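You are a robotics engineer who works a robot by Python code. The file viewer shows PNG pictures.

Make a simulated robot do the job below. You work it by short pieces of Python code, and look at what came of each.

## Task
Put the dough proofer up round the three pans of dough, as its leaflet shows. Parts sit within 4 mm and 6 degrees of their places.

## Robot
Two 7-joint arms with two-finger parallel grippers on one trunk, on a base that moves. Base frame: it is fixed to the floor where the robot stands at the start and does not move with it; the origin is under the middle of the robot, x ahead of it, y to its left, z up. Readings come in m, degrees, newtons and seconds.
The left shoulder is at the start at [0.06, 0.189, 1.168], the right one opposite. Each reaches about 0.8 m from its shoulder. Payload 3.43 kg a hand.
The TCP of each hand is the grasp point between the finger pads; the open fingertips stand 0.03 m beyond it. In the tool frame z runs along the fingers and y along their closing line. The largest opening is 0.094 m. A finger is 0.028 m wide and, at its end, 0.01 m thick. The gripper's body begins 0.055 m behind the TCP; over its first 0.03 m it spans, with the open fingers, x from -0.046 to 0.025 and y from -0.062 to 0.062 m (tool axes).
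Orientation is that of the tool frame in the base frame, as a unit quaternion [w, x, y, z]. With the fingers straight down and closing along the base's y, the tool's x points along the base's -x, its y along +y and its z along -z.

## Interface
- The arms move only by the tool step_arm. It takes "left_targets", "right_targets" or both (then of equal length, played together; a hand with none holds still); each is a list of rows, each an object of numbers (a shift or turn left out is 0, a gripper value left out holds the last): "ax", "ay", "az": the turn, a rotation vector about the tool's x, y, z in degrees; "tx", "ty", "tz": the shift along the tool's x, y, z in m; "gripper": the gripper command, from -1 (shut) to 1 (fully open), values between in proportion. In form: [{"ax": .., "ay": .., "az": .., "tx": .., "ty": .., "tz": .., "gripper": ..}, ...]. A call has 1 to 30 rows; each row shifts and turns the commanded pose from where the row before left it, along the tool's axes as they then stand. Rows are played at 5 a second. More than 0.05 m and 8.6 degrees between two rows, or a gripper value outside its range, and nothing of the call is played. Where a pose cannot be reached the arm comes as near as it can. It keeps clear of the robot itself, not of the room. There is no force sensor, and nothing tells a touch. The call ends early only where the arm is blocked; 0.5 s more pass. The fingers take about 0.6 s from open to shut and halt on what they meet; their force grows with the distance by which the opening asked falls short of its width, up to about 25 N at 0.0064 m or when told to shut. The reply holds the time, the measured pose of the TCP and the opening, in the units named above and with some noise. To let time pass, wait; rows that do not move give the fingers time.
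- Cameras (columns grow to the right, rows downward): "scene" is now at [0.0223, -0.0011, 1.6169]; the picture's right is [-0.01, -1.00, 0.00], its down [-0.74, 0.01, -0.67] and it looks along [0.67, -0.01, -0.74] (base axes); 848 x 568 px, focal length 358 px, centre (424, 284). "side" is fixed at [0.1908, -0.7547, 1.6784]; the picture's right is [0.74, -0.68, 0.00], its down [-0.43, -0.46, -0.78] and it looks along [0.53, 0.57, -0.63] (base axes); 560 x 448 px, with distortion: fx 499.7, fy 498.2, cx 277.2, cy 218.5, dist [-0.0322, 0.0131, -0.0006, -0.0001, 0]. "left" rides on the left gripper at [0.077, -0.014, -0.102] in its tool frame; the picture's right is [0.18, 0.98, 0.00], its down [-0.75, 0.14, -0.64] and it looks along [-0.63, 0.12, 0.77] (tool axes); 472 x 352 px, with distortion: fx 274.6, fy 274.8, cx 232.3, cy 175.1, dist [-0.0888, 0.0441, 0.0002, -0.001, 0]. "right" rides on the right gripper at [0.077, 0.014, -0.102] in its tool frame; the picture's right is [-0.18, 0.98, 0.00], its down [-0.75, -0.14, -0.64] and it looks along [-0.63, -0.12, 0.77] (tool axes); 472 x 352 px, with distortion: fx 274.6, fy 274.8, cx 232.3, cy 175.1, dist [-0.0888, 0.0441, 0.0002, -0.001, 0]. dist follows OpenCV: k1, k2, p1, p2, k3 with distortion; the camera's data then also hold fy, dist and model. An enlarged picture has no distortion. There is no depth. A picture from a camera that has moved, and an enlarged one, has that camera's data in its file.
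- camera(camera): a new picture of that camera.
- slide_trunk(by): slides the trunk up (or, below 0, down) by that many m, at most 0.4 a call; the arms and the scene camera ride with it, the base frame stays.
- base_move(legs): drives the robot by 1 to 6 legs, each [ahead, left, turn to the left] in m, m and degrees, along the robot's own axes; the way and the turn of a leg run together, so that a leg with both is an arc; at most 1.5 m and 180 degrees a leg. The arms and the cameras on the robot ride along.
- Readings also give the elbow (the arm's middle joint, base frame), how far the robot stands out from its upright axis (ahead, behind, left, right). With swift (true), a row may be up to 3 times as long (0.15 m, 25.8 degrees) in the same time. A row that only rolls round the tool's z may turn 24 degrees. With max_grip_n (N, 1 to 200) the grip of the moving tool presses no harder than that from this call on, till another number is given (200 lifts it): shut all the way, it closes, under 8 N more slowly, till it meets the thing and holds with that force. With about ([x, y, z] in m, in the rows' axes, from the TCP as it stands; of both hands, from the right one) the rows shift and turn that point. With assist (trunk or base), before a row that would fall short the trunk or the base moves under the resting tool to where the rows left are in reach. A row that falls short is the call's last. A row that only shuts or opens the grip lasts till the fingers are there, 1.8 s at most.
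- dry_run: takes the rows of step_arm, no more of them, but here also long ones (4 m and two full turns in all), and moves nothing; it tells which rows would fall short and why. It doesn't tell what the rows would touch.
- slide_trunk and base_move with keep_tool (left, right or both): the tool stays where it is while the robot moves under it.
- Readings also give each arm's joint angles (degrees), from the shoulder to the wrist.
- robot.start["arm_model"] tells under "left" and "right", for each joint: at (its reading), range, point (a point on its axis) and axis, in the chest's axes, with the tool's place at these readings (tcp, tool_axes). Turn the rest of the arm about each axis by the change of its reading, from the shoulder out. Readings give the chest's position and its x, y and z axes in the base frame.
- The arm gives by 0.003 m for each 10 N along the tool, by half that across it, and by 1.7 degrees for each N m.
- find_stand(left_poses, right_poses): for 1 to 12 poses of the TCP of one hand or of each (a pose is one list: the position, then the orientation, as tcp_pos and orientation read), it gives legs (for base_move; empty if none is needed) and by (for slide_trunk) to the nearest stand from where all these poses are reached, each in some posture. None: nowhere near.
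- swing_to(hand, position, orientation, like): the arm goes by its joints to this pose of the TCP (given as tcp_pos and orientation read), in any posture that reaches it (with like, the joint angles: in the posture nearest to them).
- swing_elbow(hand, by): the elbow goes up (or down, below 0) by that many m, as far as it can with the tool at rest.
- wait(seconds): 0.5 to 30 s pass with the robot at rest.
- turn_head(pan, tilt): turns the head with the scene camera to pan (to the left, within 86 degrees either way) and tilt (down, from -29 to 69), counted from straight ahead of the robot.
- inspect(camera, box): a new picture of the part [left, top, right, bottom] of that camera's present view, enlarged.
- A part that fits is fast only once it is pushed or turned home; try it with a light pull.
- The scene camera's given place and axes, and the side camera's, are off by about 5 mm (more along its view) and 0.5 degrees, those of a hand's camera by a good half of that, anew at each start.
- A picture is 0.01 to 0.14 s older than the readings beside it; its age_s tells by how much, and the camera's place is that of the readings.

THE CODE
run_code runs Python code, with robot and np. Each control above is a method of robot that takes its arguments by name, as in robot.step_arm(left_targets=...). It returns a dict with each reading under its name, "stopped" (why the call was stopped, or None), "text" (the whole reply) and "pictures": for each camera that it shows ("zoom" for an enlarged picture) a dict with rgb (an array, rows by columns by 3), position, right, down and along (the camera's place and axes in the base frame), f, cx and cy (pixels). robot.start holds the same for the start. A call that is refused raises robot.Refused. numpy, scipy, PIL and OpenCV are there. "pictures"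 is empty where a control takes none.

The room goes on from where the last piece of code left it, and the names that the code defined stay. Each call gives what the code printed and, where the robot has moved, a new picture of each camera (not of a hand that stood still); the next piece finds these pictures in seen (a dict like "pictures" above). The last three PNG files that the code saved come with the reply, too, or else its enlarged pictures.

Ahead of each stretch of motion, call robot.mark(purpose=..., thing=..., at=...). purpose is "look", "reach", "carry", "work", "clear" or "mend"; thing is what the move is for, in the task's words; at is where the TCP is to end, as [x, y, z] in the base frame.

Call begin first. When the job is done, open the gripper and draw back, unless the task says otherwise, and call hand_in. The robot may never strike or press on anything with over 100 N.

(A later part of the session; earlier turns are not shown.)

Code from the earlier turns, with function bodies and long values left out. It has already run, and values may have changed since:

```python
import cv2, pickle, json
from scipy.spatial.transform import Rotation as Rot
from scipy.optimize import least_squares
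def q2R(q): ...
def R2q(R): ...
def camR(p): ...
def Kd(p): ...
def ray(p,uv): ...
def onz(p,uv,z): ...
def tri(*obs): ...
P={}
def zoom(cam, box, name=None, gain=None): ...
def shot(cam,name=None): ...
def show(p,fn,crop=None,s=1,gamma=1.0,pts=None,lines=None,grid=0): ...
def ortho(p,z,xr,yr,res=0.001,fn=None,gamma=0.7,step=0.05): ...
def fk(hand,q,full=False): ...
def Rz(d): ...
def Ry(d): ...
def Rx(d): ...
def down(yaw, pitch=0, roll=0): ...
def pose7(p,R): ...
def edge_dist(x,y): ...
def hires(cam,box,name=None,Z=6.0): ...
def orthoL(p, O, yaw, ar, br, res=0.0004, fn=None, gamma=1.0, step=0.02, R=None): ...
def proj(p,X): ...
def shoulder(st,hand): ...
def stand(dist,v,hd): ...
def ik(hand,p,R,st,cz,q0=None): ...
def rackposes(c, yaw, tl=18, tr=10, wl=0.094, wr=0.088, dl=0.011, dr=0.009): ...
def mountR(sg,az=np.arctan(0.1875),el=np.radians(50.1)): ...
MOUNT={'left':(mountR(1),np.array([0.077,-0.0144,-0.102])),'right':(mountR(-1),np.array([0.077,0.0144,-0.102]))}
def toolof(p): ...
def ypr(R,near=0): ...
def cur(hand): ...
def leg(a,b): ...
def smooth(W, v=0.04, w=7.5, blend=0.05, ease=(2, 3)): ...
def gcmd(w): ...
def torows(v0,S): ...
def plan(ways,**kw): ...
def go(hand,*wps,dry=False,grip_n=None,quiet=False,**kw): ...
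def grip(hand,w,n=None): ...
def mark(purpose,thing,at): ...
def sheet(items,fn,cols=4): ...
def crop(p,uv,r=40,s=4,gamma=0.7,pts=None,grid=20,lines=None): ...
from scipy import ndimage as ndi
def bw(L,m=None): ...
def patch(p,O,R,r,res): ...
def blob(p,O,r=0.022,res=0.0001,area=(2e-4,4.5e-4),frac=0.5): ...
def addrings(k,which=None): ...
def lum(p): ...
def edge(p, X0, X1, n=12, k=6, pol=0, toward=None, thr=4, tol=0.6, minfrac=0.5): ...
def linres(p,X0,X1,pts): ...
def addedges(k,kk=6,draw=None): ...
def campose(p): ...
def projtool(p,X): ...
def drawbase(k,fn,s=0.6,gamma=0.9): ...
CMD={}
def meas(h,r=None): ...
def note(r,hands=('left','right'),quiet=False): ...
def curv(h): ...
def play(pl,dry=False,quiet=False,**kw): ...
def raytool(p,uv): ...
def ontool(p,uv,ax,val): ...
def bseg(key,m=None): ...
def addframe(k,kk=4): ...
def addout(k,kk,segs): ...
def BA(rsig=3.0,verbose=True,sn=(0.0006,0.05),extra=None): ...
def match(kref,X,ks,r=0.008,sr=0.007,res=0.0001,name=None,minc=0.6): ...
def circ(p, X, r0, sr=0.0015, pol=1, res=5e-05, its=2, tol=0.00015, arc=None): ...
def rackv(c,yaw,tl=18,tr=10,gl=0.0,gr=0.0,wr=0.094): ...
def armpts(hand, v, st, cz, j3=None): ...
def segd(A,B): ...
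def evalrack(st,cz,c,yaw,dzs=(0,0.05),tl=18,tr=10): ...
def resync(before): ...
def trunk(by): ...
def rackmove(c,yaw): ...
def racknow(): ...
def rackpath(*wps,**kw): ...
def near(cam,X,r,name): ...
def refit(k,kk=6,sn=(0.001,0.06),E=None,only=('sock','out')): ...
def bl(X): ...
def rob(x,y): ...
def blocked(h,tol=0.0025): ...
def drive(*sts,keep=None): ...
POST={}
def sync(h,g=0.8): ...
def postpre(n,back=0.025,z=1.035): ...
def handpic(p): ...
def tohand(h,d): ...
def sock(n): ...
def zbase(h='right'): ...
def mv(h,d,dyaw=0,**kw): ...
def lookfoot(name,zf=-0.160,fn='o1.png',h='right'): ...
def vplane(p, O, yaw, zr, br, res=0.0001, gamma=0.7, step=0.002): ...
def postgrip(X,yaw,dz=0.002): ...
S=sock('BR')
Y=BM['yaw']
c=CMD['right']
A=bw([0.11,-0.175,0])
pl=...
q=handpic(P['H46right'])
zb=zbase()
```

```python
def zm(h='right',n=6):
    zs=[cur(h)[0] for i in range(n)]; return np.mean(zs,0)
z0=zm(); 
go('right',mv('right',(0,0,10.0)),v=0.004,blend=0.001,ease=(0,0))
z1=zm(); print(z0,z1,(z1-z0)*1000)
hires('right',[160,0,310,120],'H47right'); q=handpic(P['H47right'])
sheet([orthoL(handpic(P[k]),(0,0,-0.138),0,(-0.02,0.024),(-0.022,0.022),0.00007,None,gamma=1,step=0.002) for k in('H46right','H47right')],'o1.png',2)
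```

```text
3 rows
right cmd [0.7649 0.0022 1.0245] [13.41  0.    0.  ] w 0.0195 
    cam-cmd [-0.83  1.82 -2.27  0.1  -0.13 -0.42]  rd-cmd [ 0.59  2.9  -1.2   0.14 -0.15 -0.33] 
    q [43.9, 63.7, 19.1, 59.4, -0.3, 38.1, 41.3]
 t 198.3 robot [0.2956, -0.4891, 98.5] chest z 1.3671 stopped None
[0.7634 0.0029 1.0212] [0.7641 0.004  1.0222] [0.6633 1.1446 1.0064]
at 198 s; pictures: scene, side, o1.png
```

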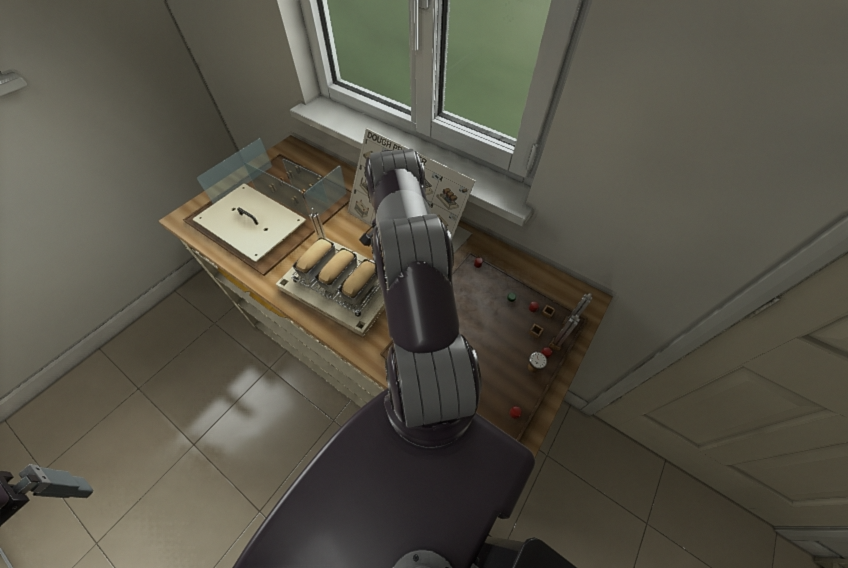

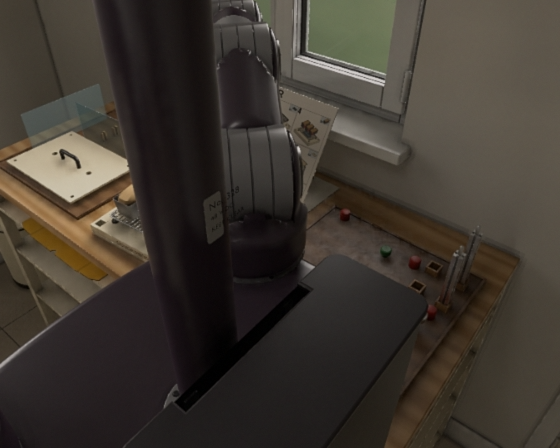

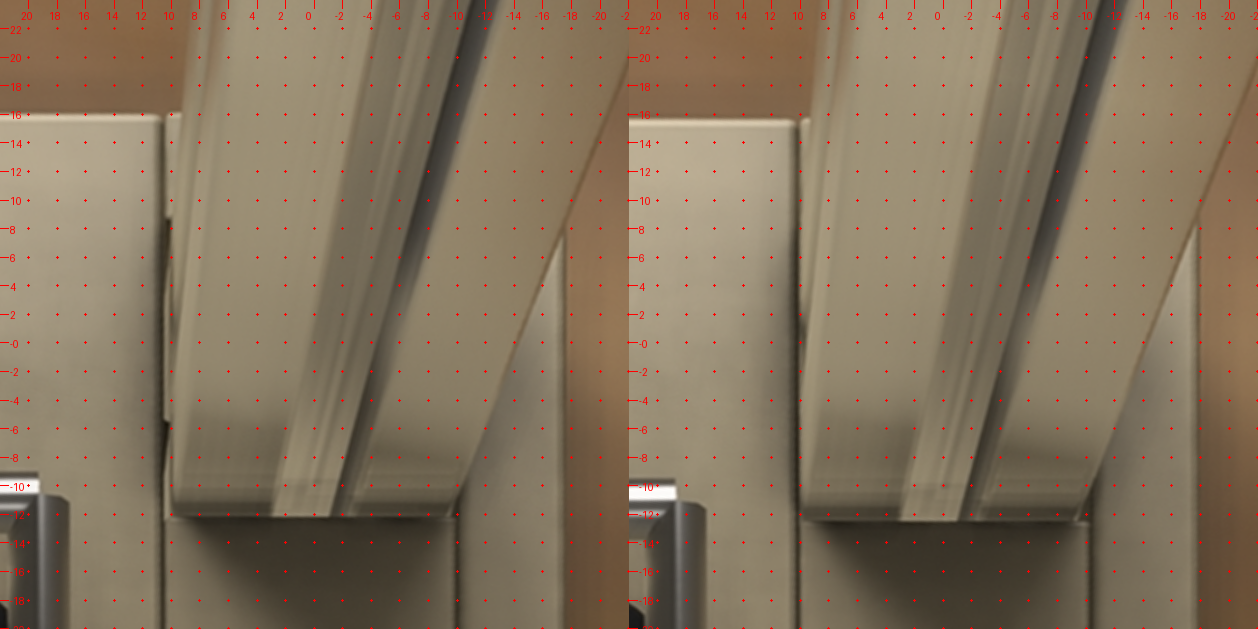

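```python
go('right',mv('right',(0,0,3.0)),v=0.003,blend=0.001,ease=(0,0))
z2=zm(); print(z2,(z2-z0)*1000)
hires('right',[160,0,310,120],'H48right')
sheet([orthoL(handpic(P[k]),(0,0,-0.138),0,(-0.02,0.024),(-0.022,0.022),0.00007,None,gamma=1,step=0.002) for k in('H46right','H48right')],'o1.png',2)
```

```text
2 rows
right cmd [0.7649 0.0022 1.0275] [13.41  0.    0.  ] w 0.0194 
    cam-cmd [-0.7   1.11 -1.23  0.12 -0.06 -0.22]  rd-cmd [-0.81  0.4  -1.4   0.03 -0.03 -0.23] 
    q [43.9, 62.7, 19.5, 60.3, -0.2, 37.5, 41.1]
 t 199.2 robot [0.2956, -0.4891, 98.5] chest z 1.3673 stopped None
[0.7642 0.0033 1.0263] [0.8004 0.4382 5.048 ]
at 199 s; pictures: scene, right, side, o1.png
```

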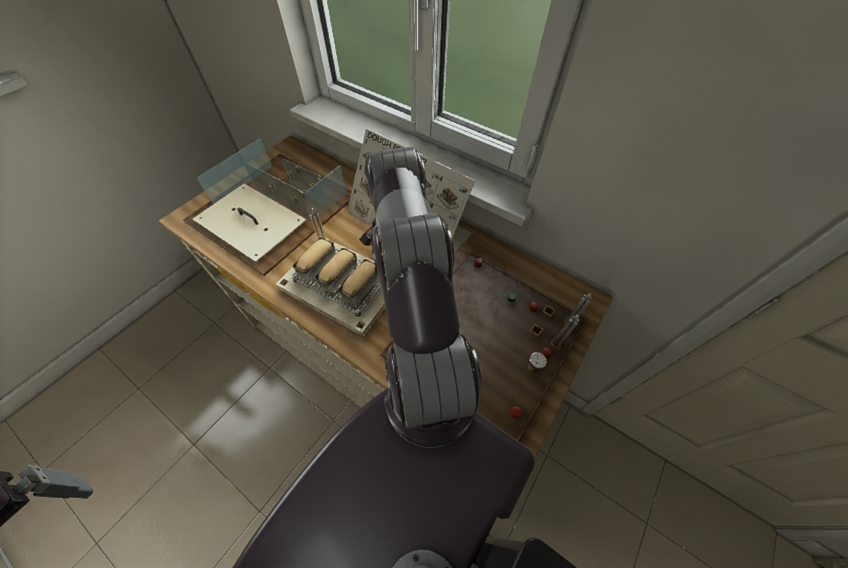

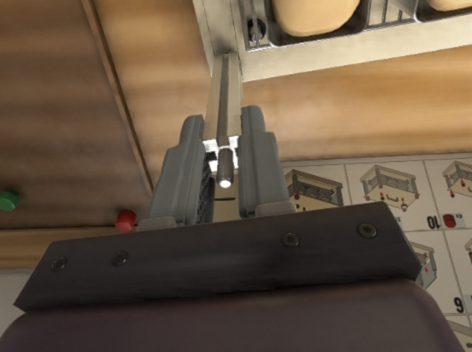

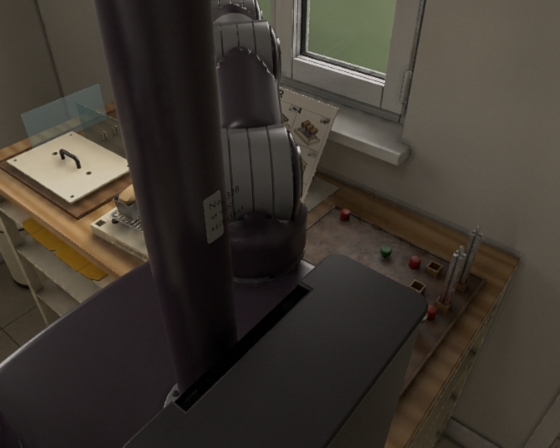

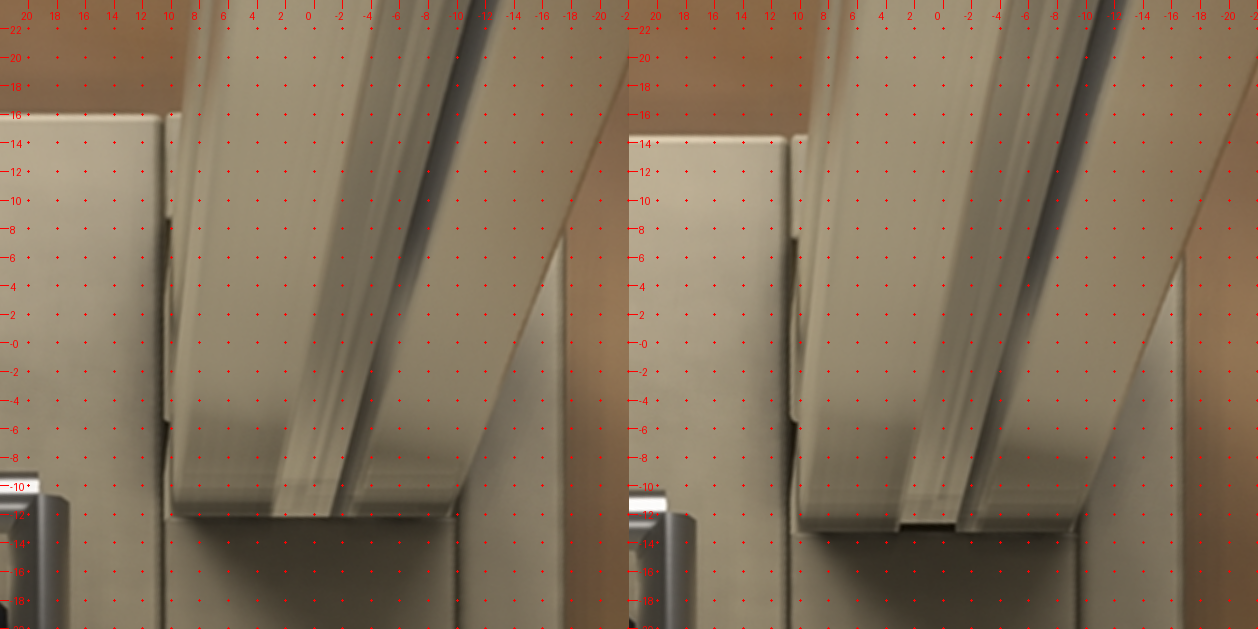

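```python
Z=np.array([cur('right')[0] for i in range(12)]); print('noise',Z.std(0)*1000, Z.mean(0))
go('right',mv('right',(0,-0.2,22.0)),v=0.008,blend=0.001,ease=(0,1))
print((zm(n=12)-CMD['right'][:3])*1000)
q=lookfoot('H49right')
```

```text
noise [0. 0. 0.] [0.7642 0.0033 1.0263]
4 rows
right cmd [0.765  0.002  1.0495] [13.41  0.    0.  ] w 0.0194 
    cam-cmd [-0.2   2.59  0.54  0.09  0.13 -0.25]  rd-cmd [ 1.34  0.1   0.2   0.03 -0.03 -0.23] 
    q [44.0, 59.3, 19.4, 62.3, -0.3, 39.0, 41.1]
 t 200.2 robot [0.2956, -0.4891, 98.5] chest z 1.3673 stopped None
[-0.1967  2.588   0.5371]
base plane -166.9
at 200 s; pictures: scene, right, side, o1.png
```

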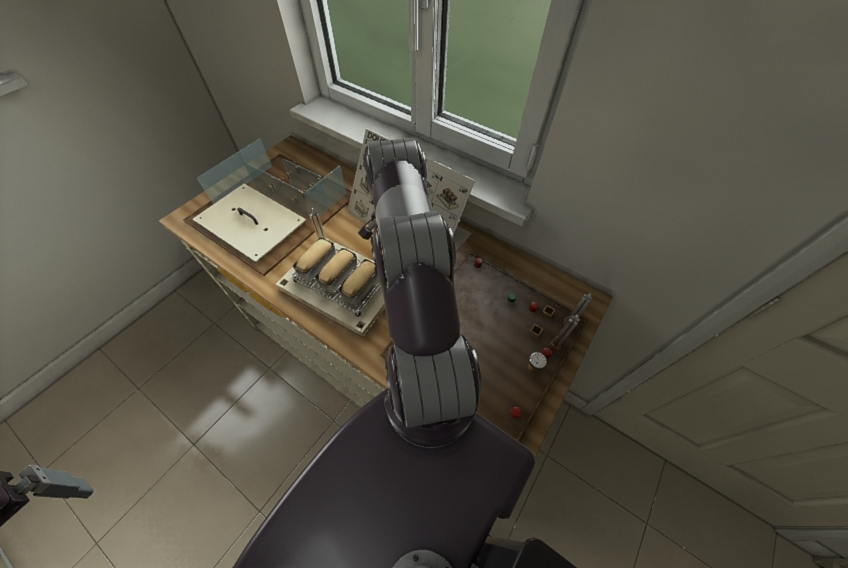

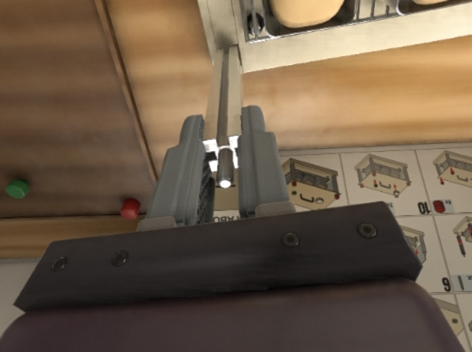

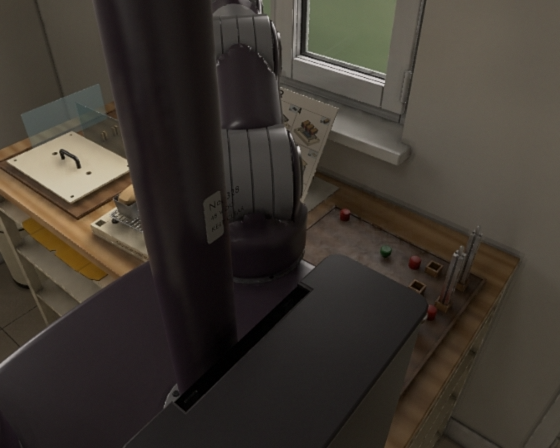

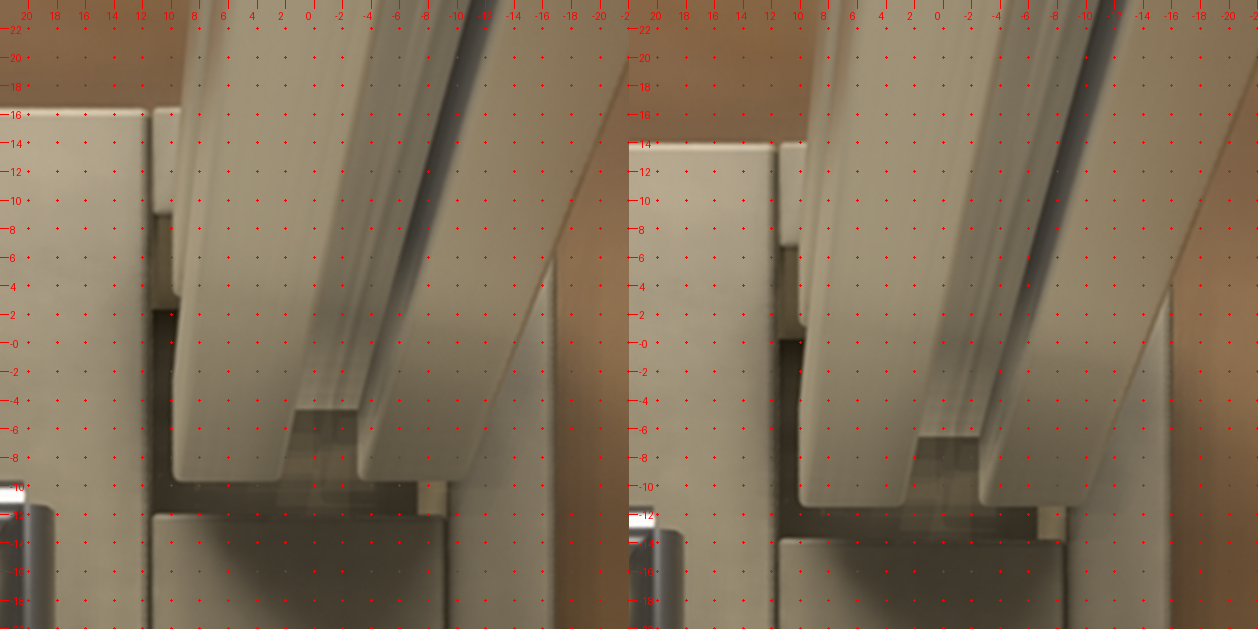

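```python
go('right',mv('right',(-0.1,1.0,-3.5)),mv('right',(-0.1,1.0,-10.0)),v=0.0025,blend=0.001,ease=(0,0))
q=lookfoot('H50right')
```

```text
5 rows
right cmd [0.7646 0.003  1.0395] [13.41  0.    0.  ] w 0.0194 
    cam-cmd [ 0.35  1.26 -2.02  0.01  0.   -0.32]  rd-cmd [-0.83  0.55 -0.8   0.03 -0.04 -0.34] 
    q [43.8, 61.1, 19.4, 61.2, -0.3, 38.5, 41.4]
 t 201.5 robot [0.2956, -0.4891, 98.5] chest z 1.3673 stopped None
base plane -155.8
at 202 s; pictures: scene, right, side, o1.png
```

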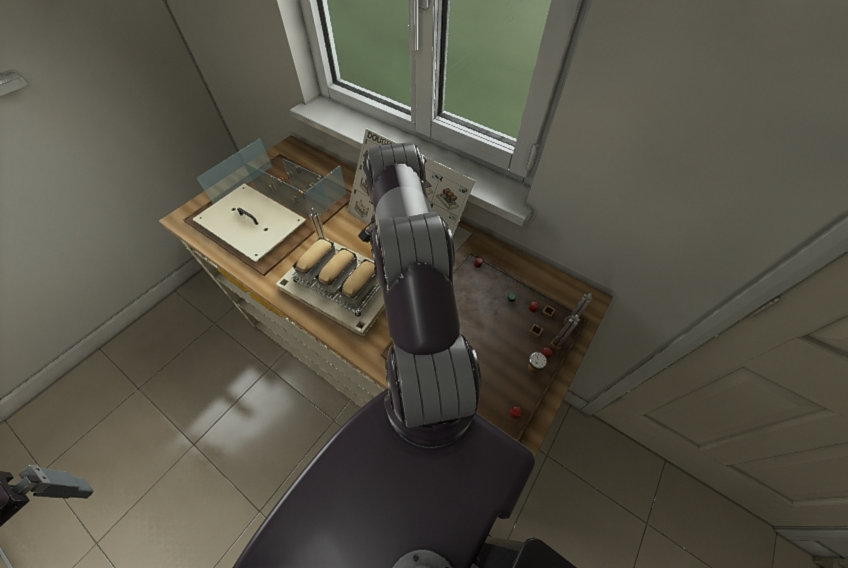

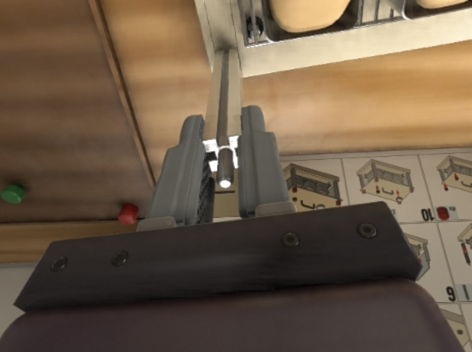

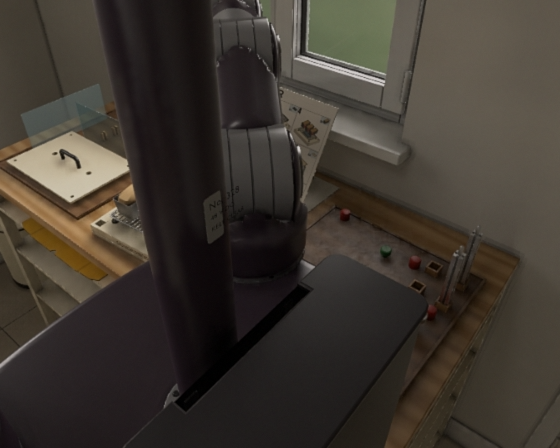

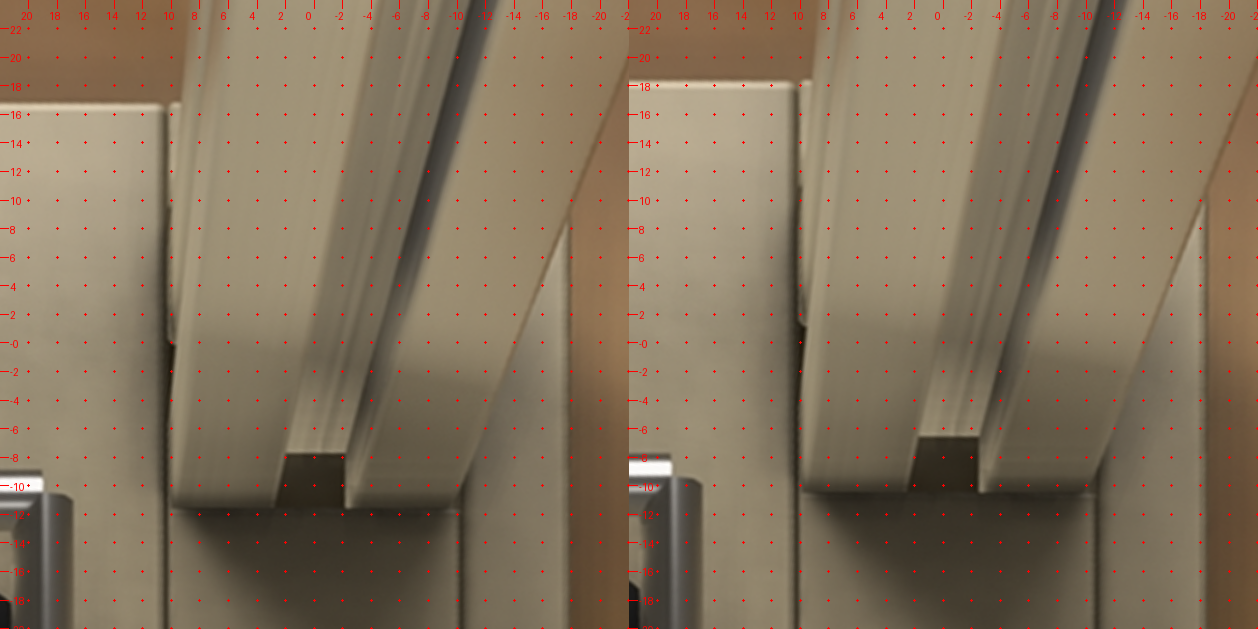

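```python
LEAF=np.array([[0.904,-0.057,0.855],[0.858,0.362,0.855],[1.053,-0.04,1.114]])
def handmask(p):
    # True where the picture shows the room (not the hand or what it holds)
    H,W=p['rgb'].shape[:2]; q=handpic(p); m=np.full((H,W),255,np.uint8)
    def hull(X): 
        u=proj(q,np.array(X,float)); cv2.fillConvexPoly(m,cv2.convexHull(u.astype(np.int32)),0)
    hull([[x,y,z] for x in(-0.018,0.018) for y in(-0.036,0.036) for z in(-0.033,0.05)])
    hull([[x,y,z] for x in(-0.014,0.014) for y in(-0.014,0.014) for z in(-0.165,0)])
    hull([[x,y,z] for x in(-0.028,0.04) for y in(-0.066,0.066) for z in(0.045,0.06)])
    m[p['rgb'].sum(2)==0]=0
    return cv2.erode(m,np.ones((25,25),np.uint8))
def relpose(pa,pb,z=0.875,dbg=None):
    ga,gb=[cv2.GaussianBlur(cv2.cvtColor(p['rgb'],cv2.COLOR_RGB2GRAY),(0,0),1.5) for p in(pa,pb)]
    h=min(ga.shape[0],gb.shape[0]); w=min(ga.shape[1],gb.shape[1]); ga=ga[:h,:w].copy(); gb=gb[:h,:w].copy()
    u=cv2.goodFeaturesToTrack(ga,500,0.004,25,mask=handmask(pa)[:h,:w].copy(),blockSize=15)
    v,st,er=cv2.calcOpticalFlowPyrLK(ga,gb,u,None,winSize=(41,41),maxLevel=3); k=st.ravel()>0; u=u[k,0]; v=v[k,0]
    n=np.cross(LEAF[1]-LEAF[0],LEAF[2]-LEAF[0]); X=[]
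    for x in u:
        t,d=ray(pa,x); s=(z-t[2])/d[2] if d[2]<0 else 9; s2=((LEAF[0]-t)@n)/(d@n); Y=t+d*s2
        if 0<s2<s and -0.06<Y[1]<0.38: s=s2
        X.append(t+d*s)
    X=np.array(X); R,t=campose(pa); tcp=t-(camR(pa)@MOUNT[pa['cam']][0].T)@MOUNT[pa['cam']][1]
    def f(x):
        Q=Rot.from_rotvec(x[3:]).as_matrix(); t2=tcp+x[:3]+Q@(t-tcp); Xc=(X-t2)@(Q@R)
        return (np.stack([pb['cx']+pb['f']*Xc[:,0]/Xc[:,2],pb['cy']+pb['f']*Xc[:,1]/Xc[:,2]],1)-v).ravel()
    o=least_squares(f,np.zeros(6),x_scale=0.001,loss='cauchy',f_scale=0.7)
    if dbg: show(pa,dbg,s=0.45,pts=u)
    return (o.x[:3]*1000).round(2),np.degrees(o.x[3:]).round(3),len(u),np.median(np.abs(o.fun)).round(2)
def wide(name,h='right'): return hires(h,[20,0,460,200],name)
c=CMD['right'].copy()
go('right',(c[0],c[1],1.0225),(c[0],c[1],1.0125),v=0.005,blend=0.001,ease=(0,1)); wide('Wa')
go('right',(c[0],c[1],1.0212),v=0.005,blend=0.001,ease=(0,0)); wide('Wb')
go('right',(c[0],c[1],1.0242),v=0.003,blend=0.001,ease=(0,0)); wide('Wc')
print(relpose(P['Wa'],P['Wb'],dbg='o2.png')); print(relpose(P['Wb'],P['Wc']))
sheet([orthoL(handpic(P[k]),(0,0,-0.138),0,(-0.02,0.024),(-0.015,0.015),0.00007,None,gamma=1,step=0.002) for k in('Wa','Wb','Wc')],'o1.png',3)
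```

```text
6 rows
right cmd [0.7646 0.003  1.0125] [13.41  0.    0.  ] w 0.0198 
    cam-cmd [ 0.85  0.9   8.1   0.09  0.34 -0.15]  rd-cmd [ 1.37  0.45  9.3   0.14  0.33 -0.15] 
    q [43.9, 64.6, 18.9, 58.6, -0.4, 37.8, 41.3]
 t 203.1 robot [0.2956, -0.4891, 98.5] chest z 1.3665 stopped None
2 rows
right cmd [0.7646 0.003  1.0212] [13.41  0.    0.  ] w 0.0197 
    cam-cmd [ 0.97  2.09 -0.73  0.09  0.14 -0.28]  rd-cmd [ 1.47  0.95  0.7  -0.08  0.3  -0.38] 
    q [43.8, 63.7, 19.3, 59.4, -0.6, 37.6, 41.7]
 t 203.8 robot [0.2957, -0.4891, 98.5] chest z 1.3669 stopped None
2 rows
right cmd [0.7646 0.003  1.0242] [13.41  0.    0.  ] w 0.0197 
    cam-cmd [ 0.04  1.6  -1.67  0.09  0.21 -0.18]  rd-cmd [ 0.17 -0.05  1.2   0.03  0.31 -0.27] 
    q [43.8, 63.2, 19.6, 59.9, -0.5, 37.2, 41.5]
 t 204.6 robot [0.2956, -0.4891, 98.5] chest z 1.3672 stopped None
(array([0.01, 0.94, 0.56]), array([-0.307, -0.087, -0.098]), 83, np.float64(0.82))
(array([ 1.57, -0.96,  0.64]), array([0.199, 0.67 , 0.047]), 87, np.float64(1.09))
at 205 s; pictures: scene, right, side, o2.png, o1.png
```

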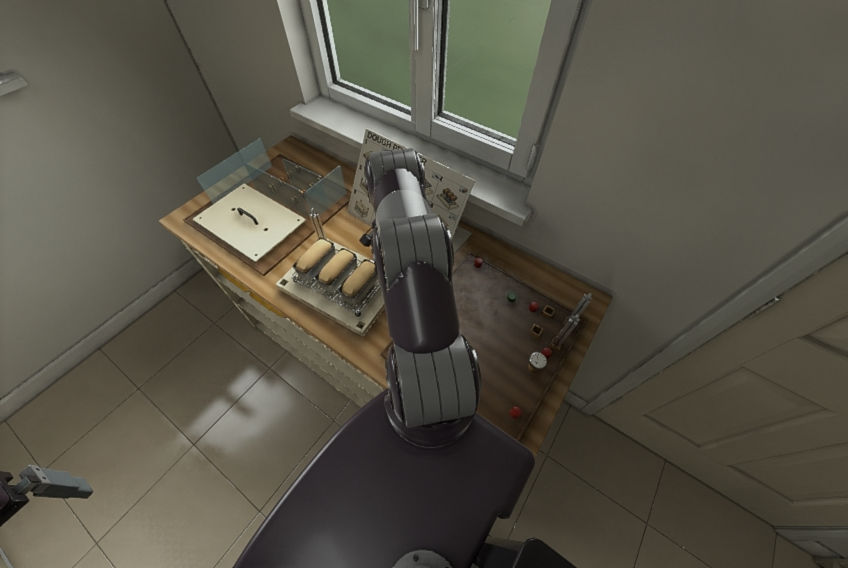

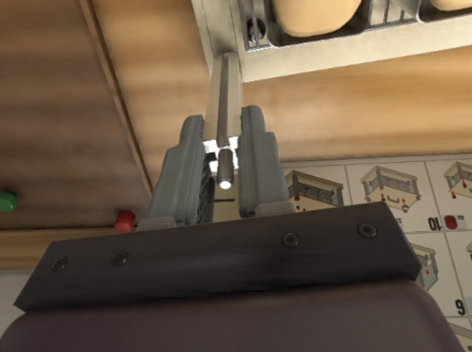

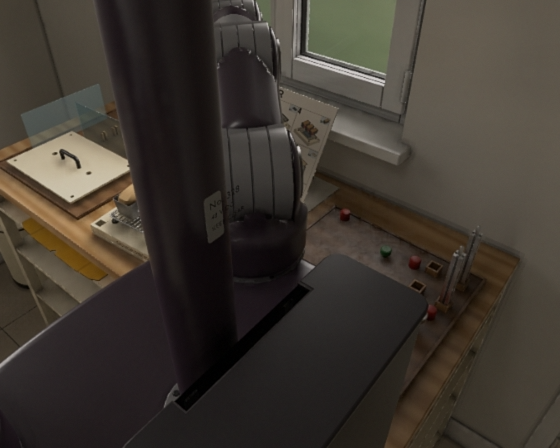

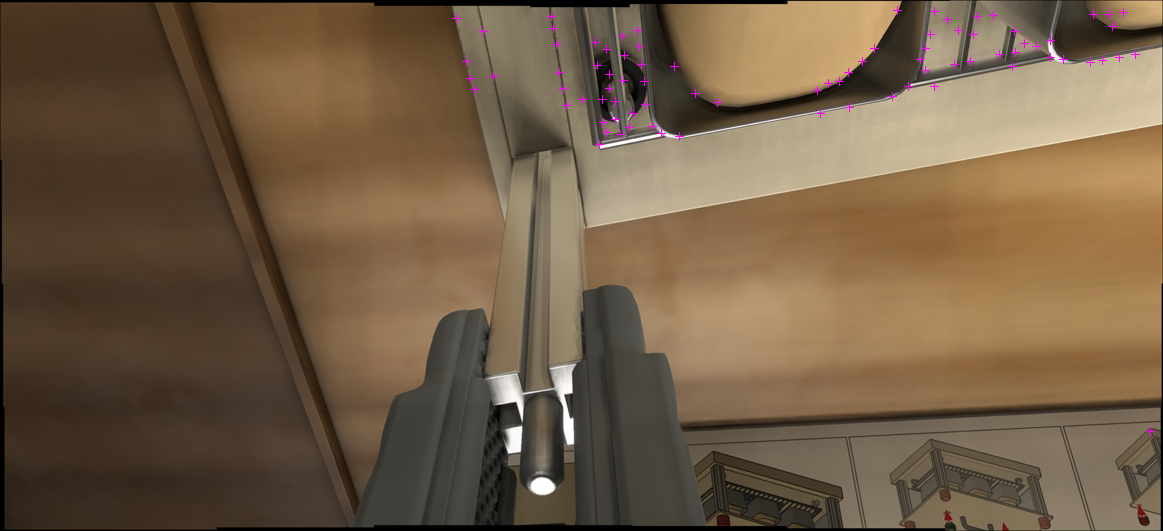

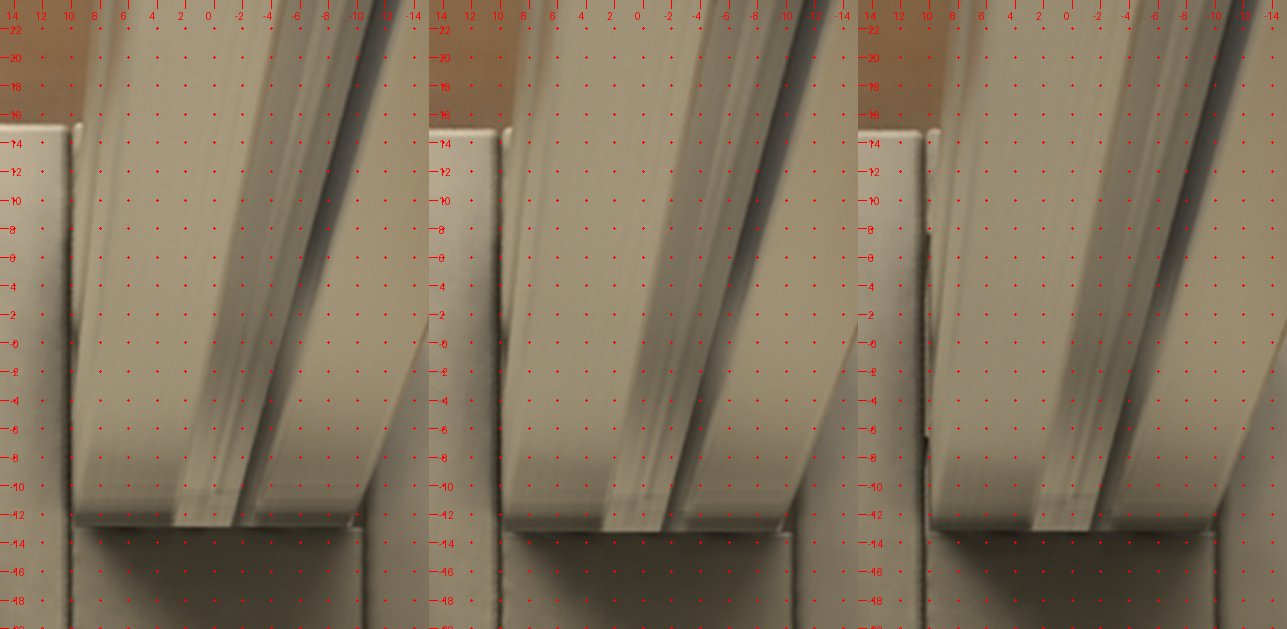

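```python
def handmask(p,foot=-0.165,wy=0.036):
    H,W=p['rgb'].shape[:2]; q=handpic(p); m=np.full((H,W),255,np.uint8)
    def hull(X): 
        u=proj(q,np.array(X,float)); cv2.fillConvexPoly(m,cv2.convexHull(u.astype(np.int32)),0)
    hull([[x,y,z] for x in(-0.016,0.016) for y in(-wy+0.008,wy-0.008) for z in(-0.033,0.03)])
    hull([[x,y,z] for x in(-0.014,0.014) for y in(-0.014,0.014) for z in(foot,0)])
    m[p['rgb'].sum(2)==0]=0; m[:3]=0;m[-3:]=0;m[:,:3]=0;m[:,-3:]=0
    return cv2.erode(m,np.ones((61,61),np.uint8))
def relpose(pa,pb,z=0.875,dbg=None,**kw):
    def prep(p,s):
        g=cv2.cvtColor(p['rgb'],cv2.COLOR_RGB2GRAY).astype(np.float32); g=np.log(g+10); return cv2.GaussianBlur(g,(0,0),s)-cv2.GaussianBlur(g,(0,0),s*4)
    n=np.cross(LEAF[1]-LEAF[0],LEAF[2]-LEAF[0]); R,t=campose(pa); tcp=toolof(pa)[0]; x0=np.zeros(6); m=handmask(pa,**kw)
    for s in(8,4,2):
        A,B=prep(pa,s),prep(pb,s); g=np.hypot(*np.gradient(A))*(m>0)
        iy,ix=np.nonzero(g>np.percentile(g[m>0],90)); k=np.random.default_rng(0).choice(len(iy),12000); iy,ix=iy[k],ix[k]
        d=np.c_[(ix-pa['cx'])/pa['f'],(iy-pa['cy'])/pa['f'],np.ones(len(ix))]@R.T
        s1=np.where(d[:,2]<0,(z-t[2])/d[:,2],9); s2=((LEAF[0]-t)@n)/(d@n); Y=t+d*s2[:,None]
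        X=t+d*np.where((s2>0)&(s2<s1)&(Y[:,1]>-0.06)&(Y[:,1]<0.38),s2,s1)[:,None]; a=A[iy,ix]
        def f(x):
            Q=Rot.from_rotvec(x[3:]).as_matrix(); Xc=(X-(tcp+x[:3]+Q@(t-tcp)))@(Q@R)
            return ndi.map_coordinates(B,[pb['cy']+pb['f']*Xc[:,1]/Xc[:,2],pb['cx']+pb['f']*Xc[:,0]/Xc[:,2]],order=1,mode='nearest')-a
        o=least_squares(f,x0,x_scale=0.001,diff_step=None,loss='soft_l1',f_scale=0.01,jac=lambda x:np.stack([(f(x+e*3e-5)-f(x-e*3e-5))/6e-5 for e in np.eye(6)],1),max_nfev=25); x0=o.x
    if dbg: show(pa,dbg,s=0.45,pts=np.c_[ix,iy][:600])
    return (o.x[:3]*1000).round(2),np.degrees(o.x[3:]).round(3),round(float(np.median(np.abs(o.fun))/np.median(np.abs(a))),3)
print(relpose(P['Wa'],P['Wb'],dbg='o2.png')); print(relpose(P['Wb'],P['Wc'])); print(relpose(P['Wa'],P['Wc']))
```

```text
(array([0.41, 0.64, 0.14]), array([-0.178,  0.031, -0.065]), 0.079)
(array([ 0.1 , -0.61,  1.1 ]), array([0.091, 0.123, 0.028]), 0.082)
(array([ 0.47, -0.  ,  1.19]), array([-0.084,  0.134, -0.032]), 0.107)
at 205 s; pictures: o2.png
```

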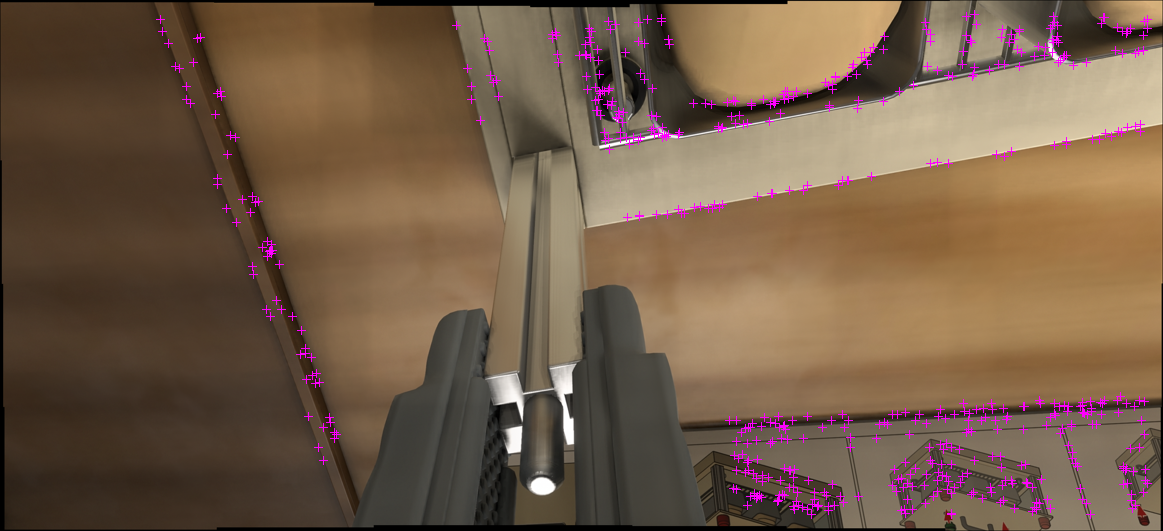

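```python
go('right',(c[0],c[1],1.0262),v=0.002,blend=0.001,ease=(0,0)); wide('Wd')
print(relpose(P['Wc'],P['Wd'])); print(relpose(P['Wb'],P['Wd']))
```

```text
2 rows
right cmd [0.7646 0.003  1.0262] [13.41  0.    0.  ] w 0.0197 
    cam-cmd [ 0.26 -0.12 -2.57  0.04  0.2  -0.26]  rd-cmd [ 0.87  1.45  0.1   0.03  0.3  -0.38] 
    q [43.8, 63.0, 19.5, 59.9, -0.5, 37.6, 41.5]
 t 205.4 robot [0.2956, -0.4891, 98.5] chest z 1.3672 stopped None
(array([0.12, 0.27, 2.73]), array([-0.005,  0.082,  0.008]), 0.133)
(array([ 0.25, -0.43,  3.83]), array([0.106, 0.225, 0.036]), 0.168)
at 205 s; pictures: scene, side, 1991_zoom.png, 1992_zoom.png, 1993_zoom.png
```

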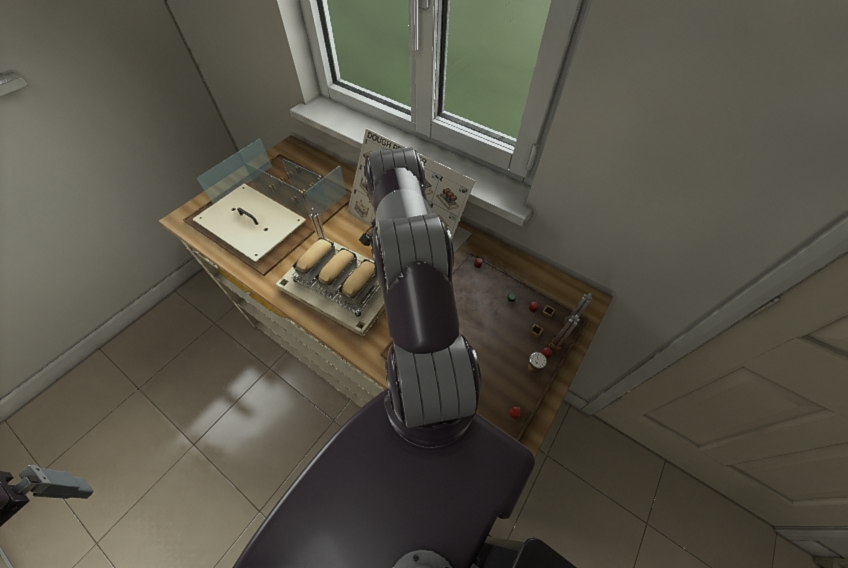

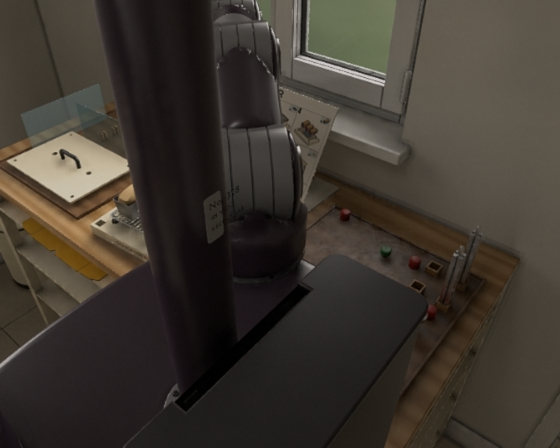

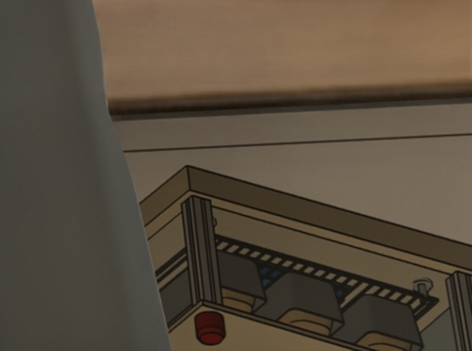

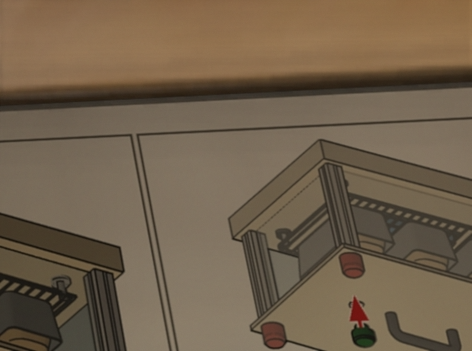

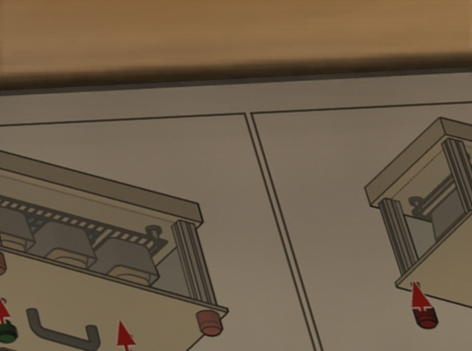

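```python
go('right',(c[0],c[1],1.0195),v=0.004,blend=0.001,ease=(0,0),quiet=True)
mark('clear','post',(c[0],c[1],1.075))
grip('right',0.04)
X=np.r_[POST['XR'][:2],1.008]+Rz(6.5)@np.array([0.0012,-0.0005,0])
pl=plan({'right':[(c[0],c[1],1.078),(0.83,-0.13,1.082,11),(X[0]-0.012,X[1]+0.02,1.078,6.4),(X[0],X[1],1.06,6.4),(X[0],X[1],1.019,6.4)]},v=0.038,blend=0.012)
print(pl['right'][1].round(4)); r=play(pl,dry=True)
show(shot('right'),'o1.png',s=2)
```

```text
right cmd [0.7646 0.003  1.0195] [13.41  0.    0.  ] w 0.0399 
    cam-cmd [-0.21  3.41  0.46  0.16  0.23 -0.24]  rd-cmd [-0.23  1.55  0.3   0.03  0.2  -0.25] 
    q [43.8, 64.1, 19.3, 59.1, -0.4, 37.4, 41.3]
 t 207.0 robot [0.2956, -0.4891, 98.5] chest z 1.366 stopped None
[[ 0.7646  0.003   1.0315 13.4103  0.      0.      0.04  ]
 [ 0.7646  0.003   1.0556 13.4103  0.      0.      0.04  ]
 [ 0.7726 -0.0132  1.0785 13.1171  0.      0.      0.04  ]
 [ 0.7885 -0.0456  1.0795 12.5304  0.      0.      0.04  ]
 [ 0.8044 -0.0779  1.0804 11.9438  0.      0.      0.04  ]
 [ 0.8203 -0.1103  1.0814 11.3572  0.      0.      0.04  ]
 [ 0.8366 -0.1425  1.0818 10.8201  0.      0.      0.04  ]
 [ 0.8533 -0.1744  1.0814 10.3604  0.      0.      0.04  ]
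 [ 0.8701 -0.2064  1.081   9.9007  0.      0.      0.04  ]
 [ 0.8868 -0.2383  1.0806  9.441   0.      0.      0.04  ]
 [ 0.9036 -0.2702  1.0802  8.9812  0.      0.      0.04  ]
 [ 0.9204 -0.3022  1.0798  8.5215  0.      0.      0.04  ]
 [ 0.9371 -0.3341  1.0794  8.0618  0.      0.      0.04  ]
 [ 0.9539 -0.3661  1.079   7.602   0.      0.      0.04  ]
 [ 0.9706 -0.398   1.0786  7.1423  0.      0.      0.04  ]
 [ 0.9874 -0.4299  1.0782  6.6826  0.      0.      0.04  ]
 [ 1.0037 -0.4596  1.069   6.4     0.      0.      0.04  ]
 [ 1.0097 -0.4696  1.0461  6.4     0.      0.      0.04  ]
 [ 1.0097 -0.4696  1.028   6.4     0.      0.      0.04  ]
 [ 1.0097 -0.4696  1.019   6.4     0.      0.      0.04  ]]
20 rows; dry: every row is in reach
at 207 s; pictures: scene, right, side, o1.png
```

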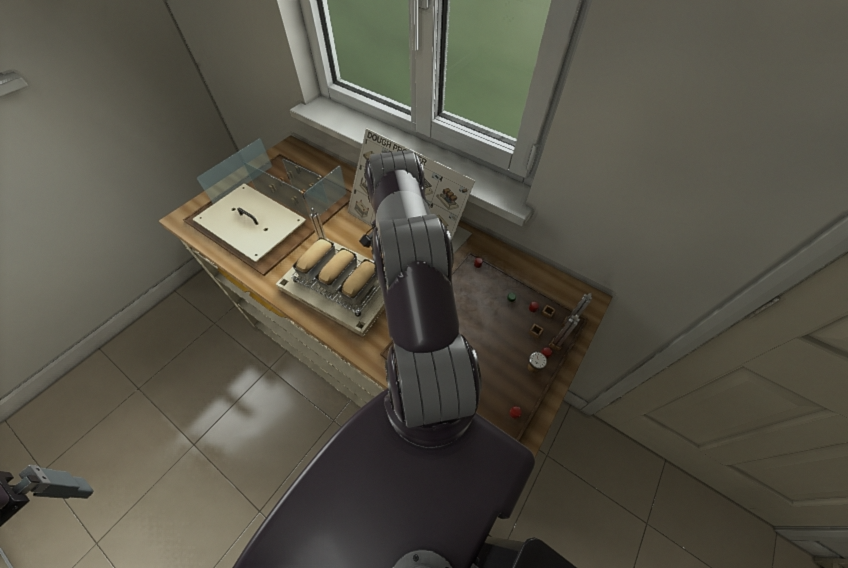

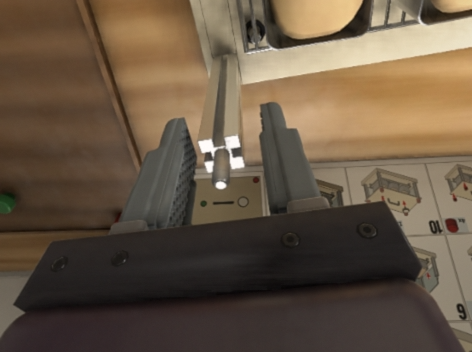

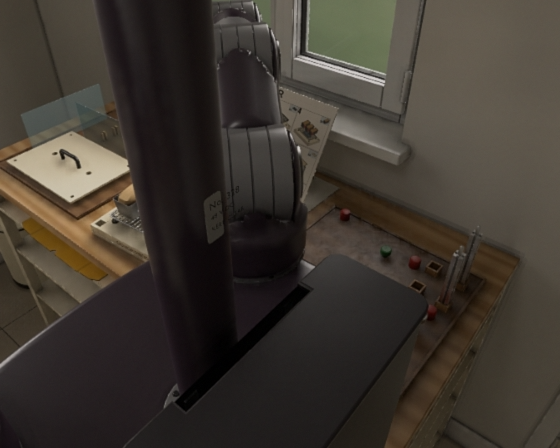

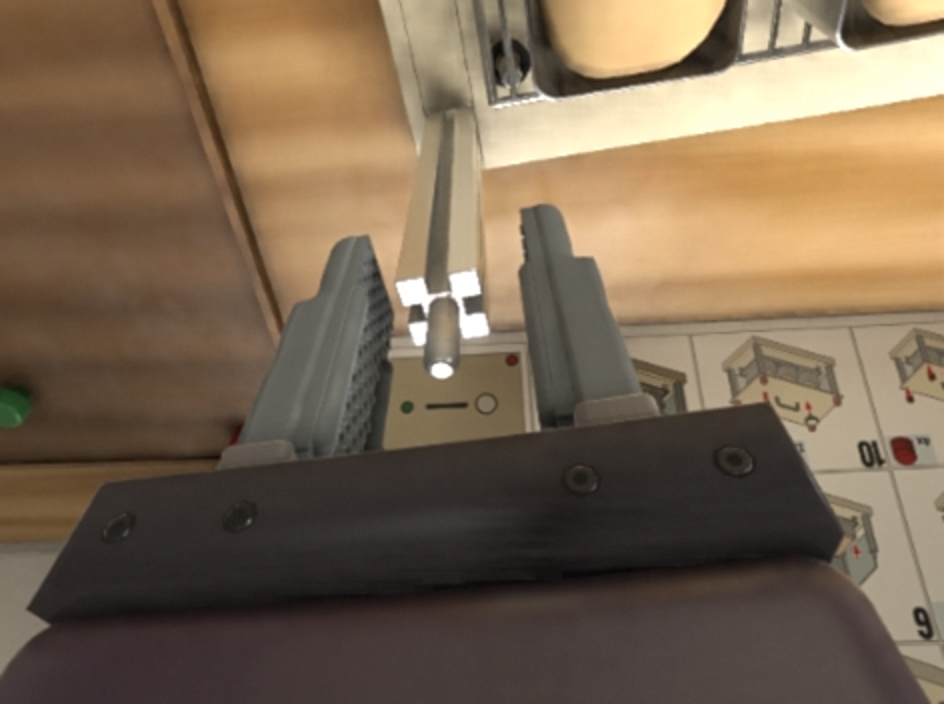

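```python
mark('reach','post',pl['right'][1][-1])
play(pl)
def looktop(name,h='right',z=-0.0095):
    q=handpic(hires(h,[150,0,320,230],name))
    sheet([orthoL(q,(0,0,z),0,(-0.025,0.025),(-0.025,0.025),0.00009,None,gamma=0.8,step=0.002),orthoL(q,(0,0,-0.144),0,(-0.025,0.025),(-0.025,0.025),0.00009,None,gamma=0.8,step=0.002)],'o1.png',2)
looktop('H51right')
```

```text
20 rows
right cmd [ 1.0097 -0.4696  1.019 ] [6.4 0.  0. ] w 0.0399 
    cam-cmd [ 1.3   2.33 -0.5   0.13 -0.3  -0.02]  rd-cmd [ 1.49  1.77  0.3   0.14 -0.34  0.02] 
    q [105.5, 75.3, 11.6, 44.9, 0.0, 48.4, -13.7]
 t 212.1 robot [0.2956, -0.4891, 98.5] chest z 1.3664 stopped None
at 212 s; pictures: scene, right, side, o1.png
```

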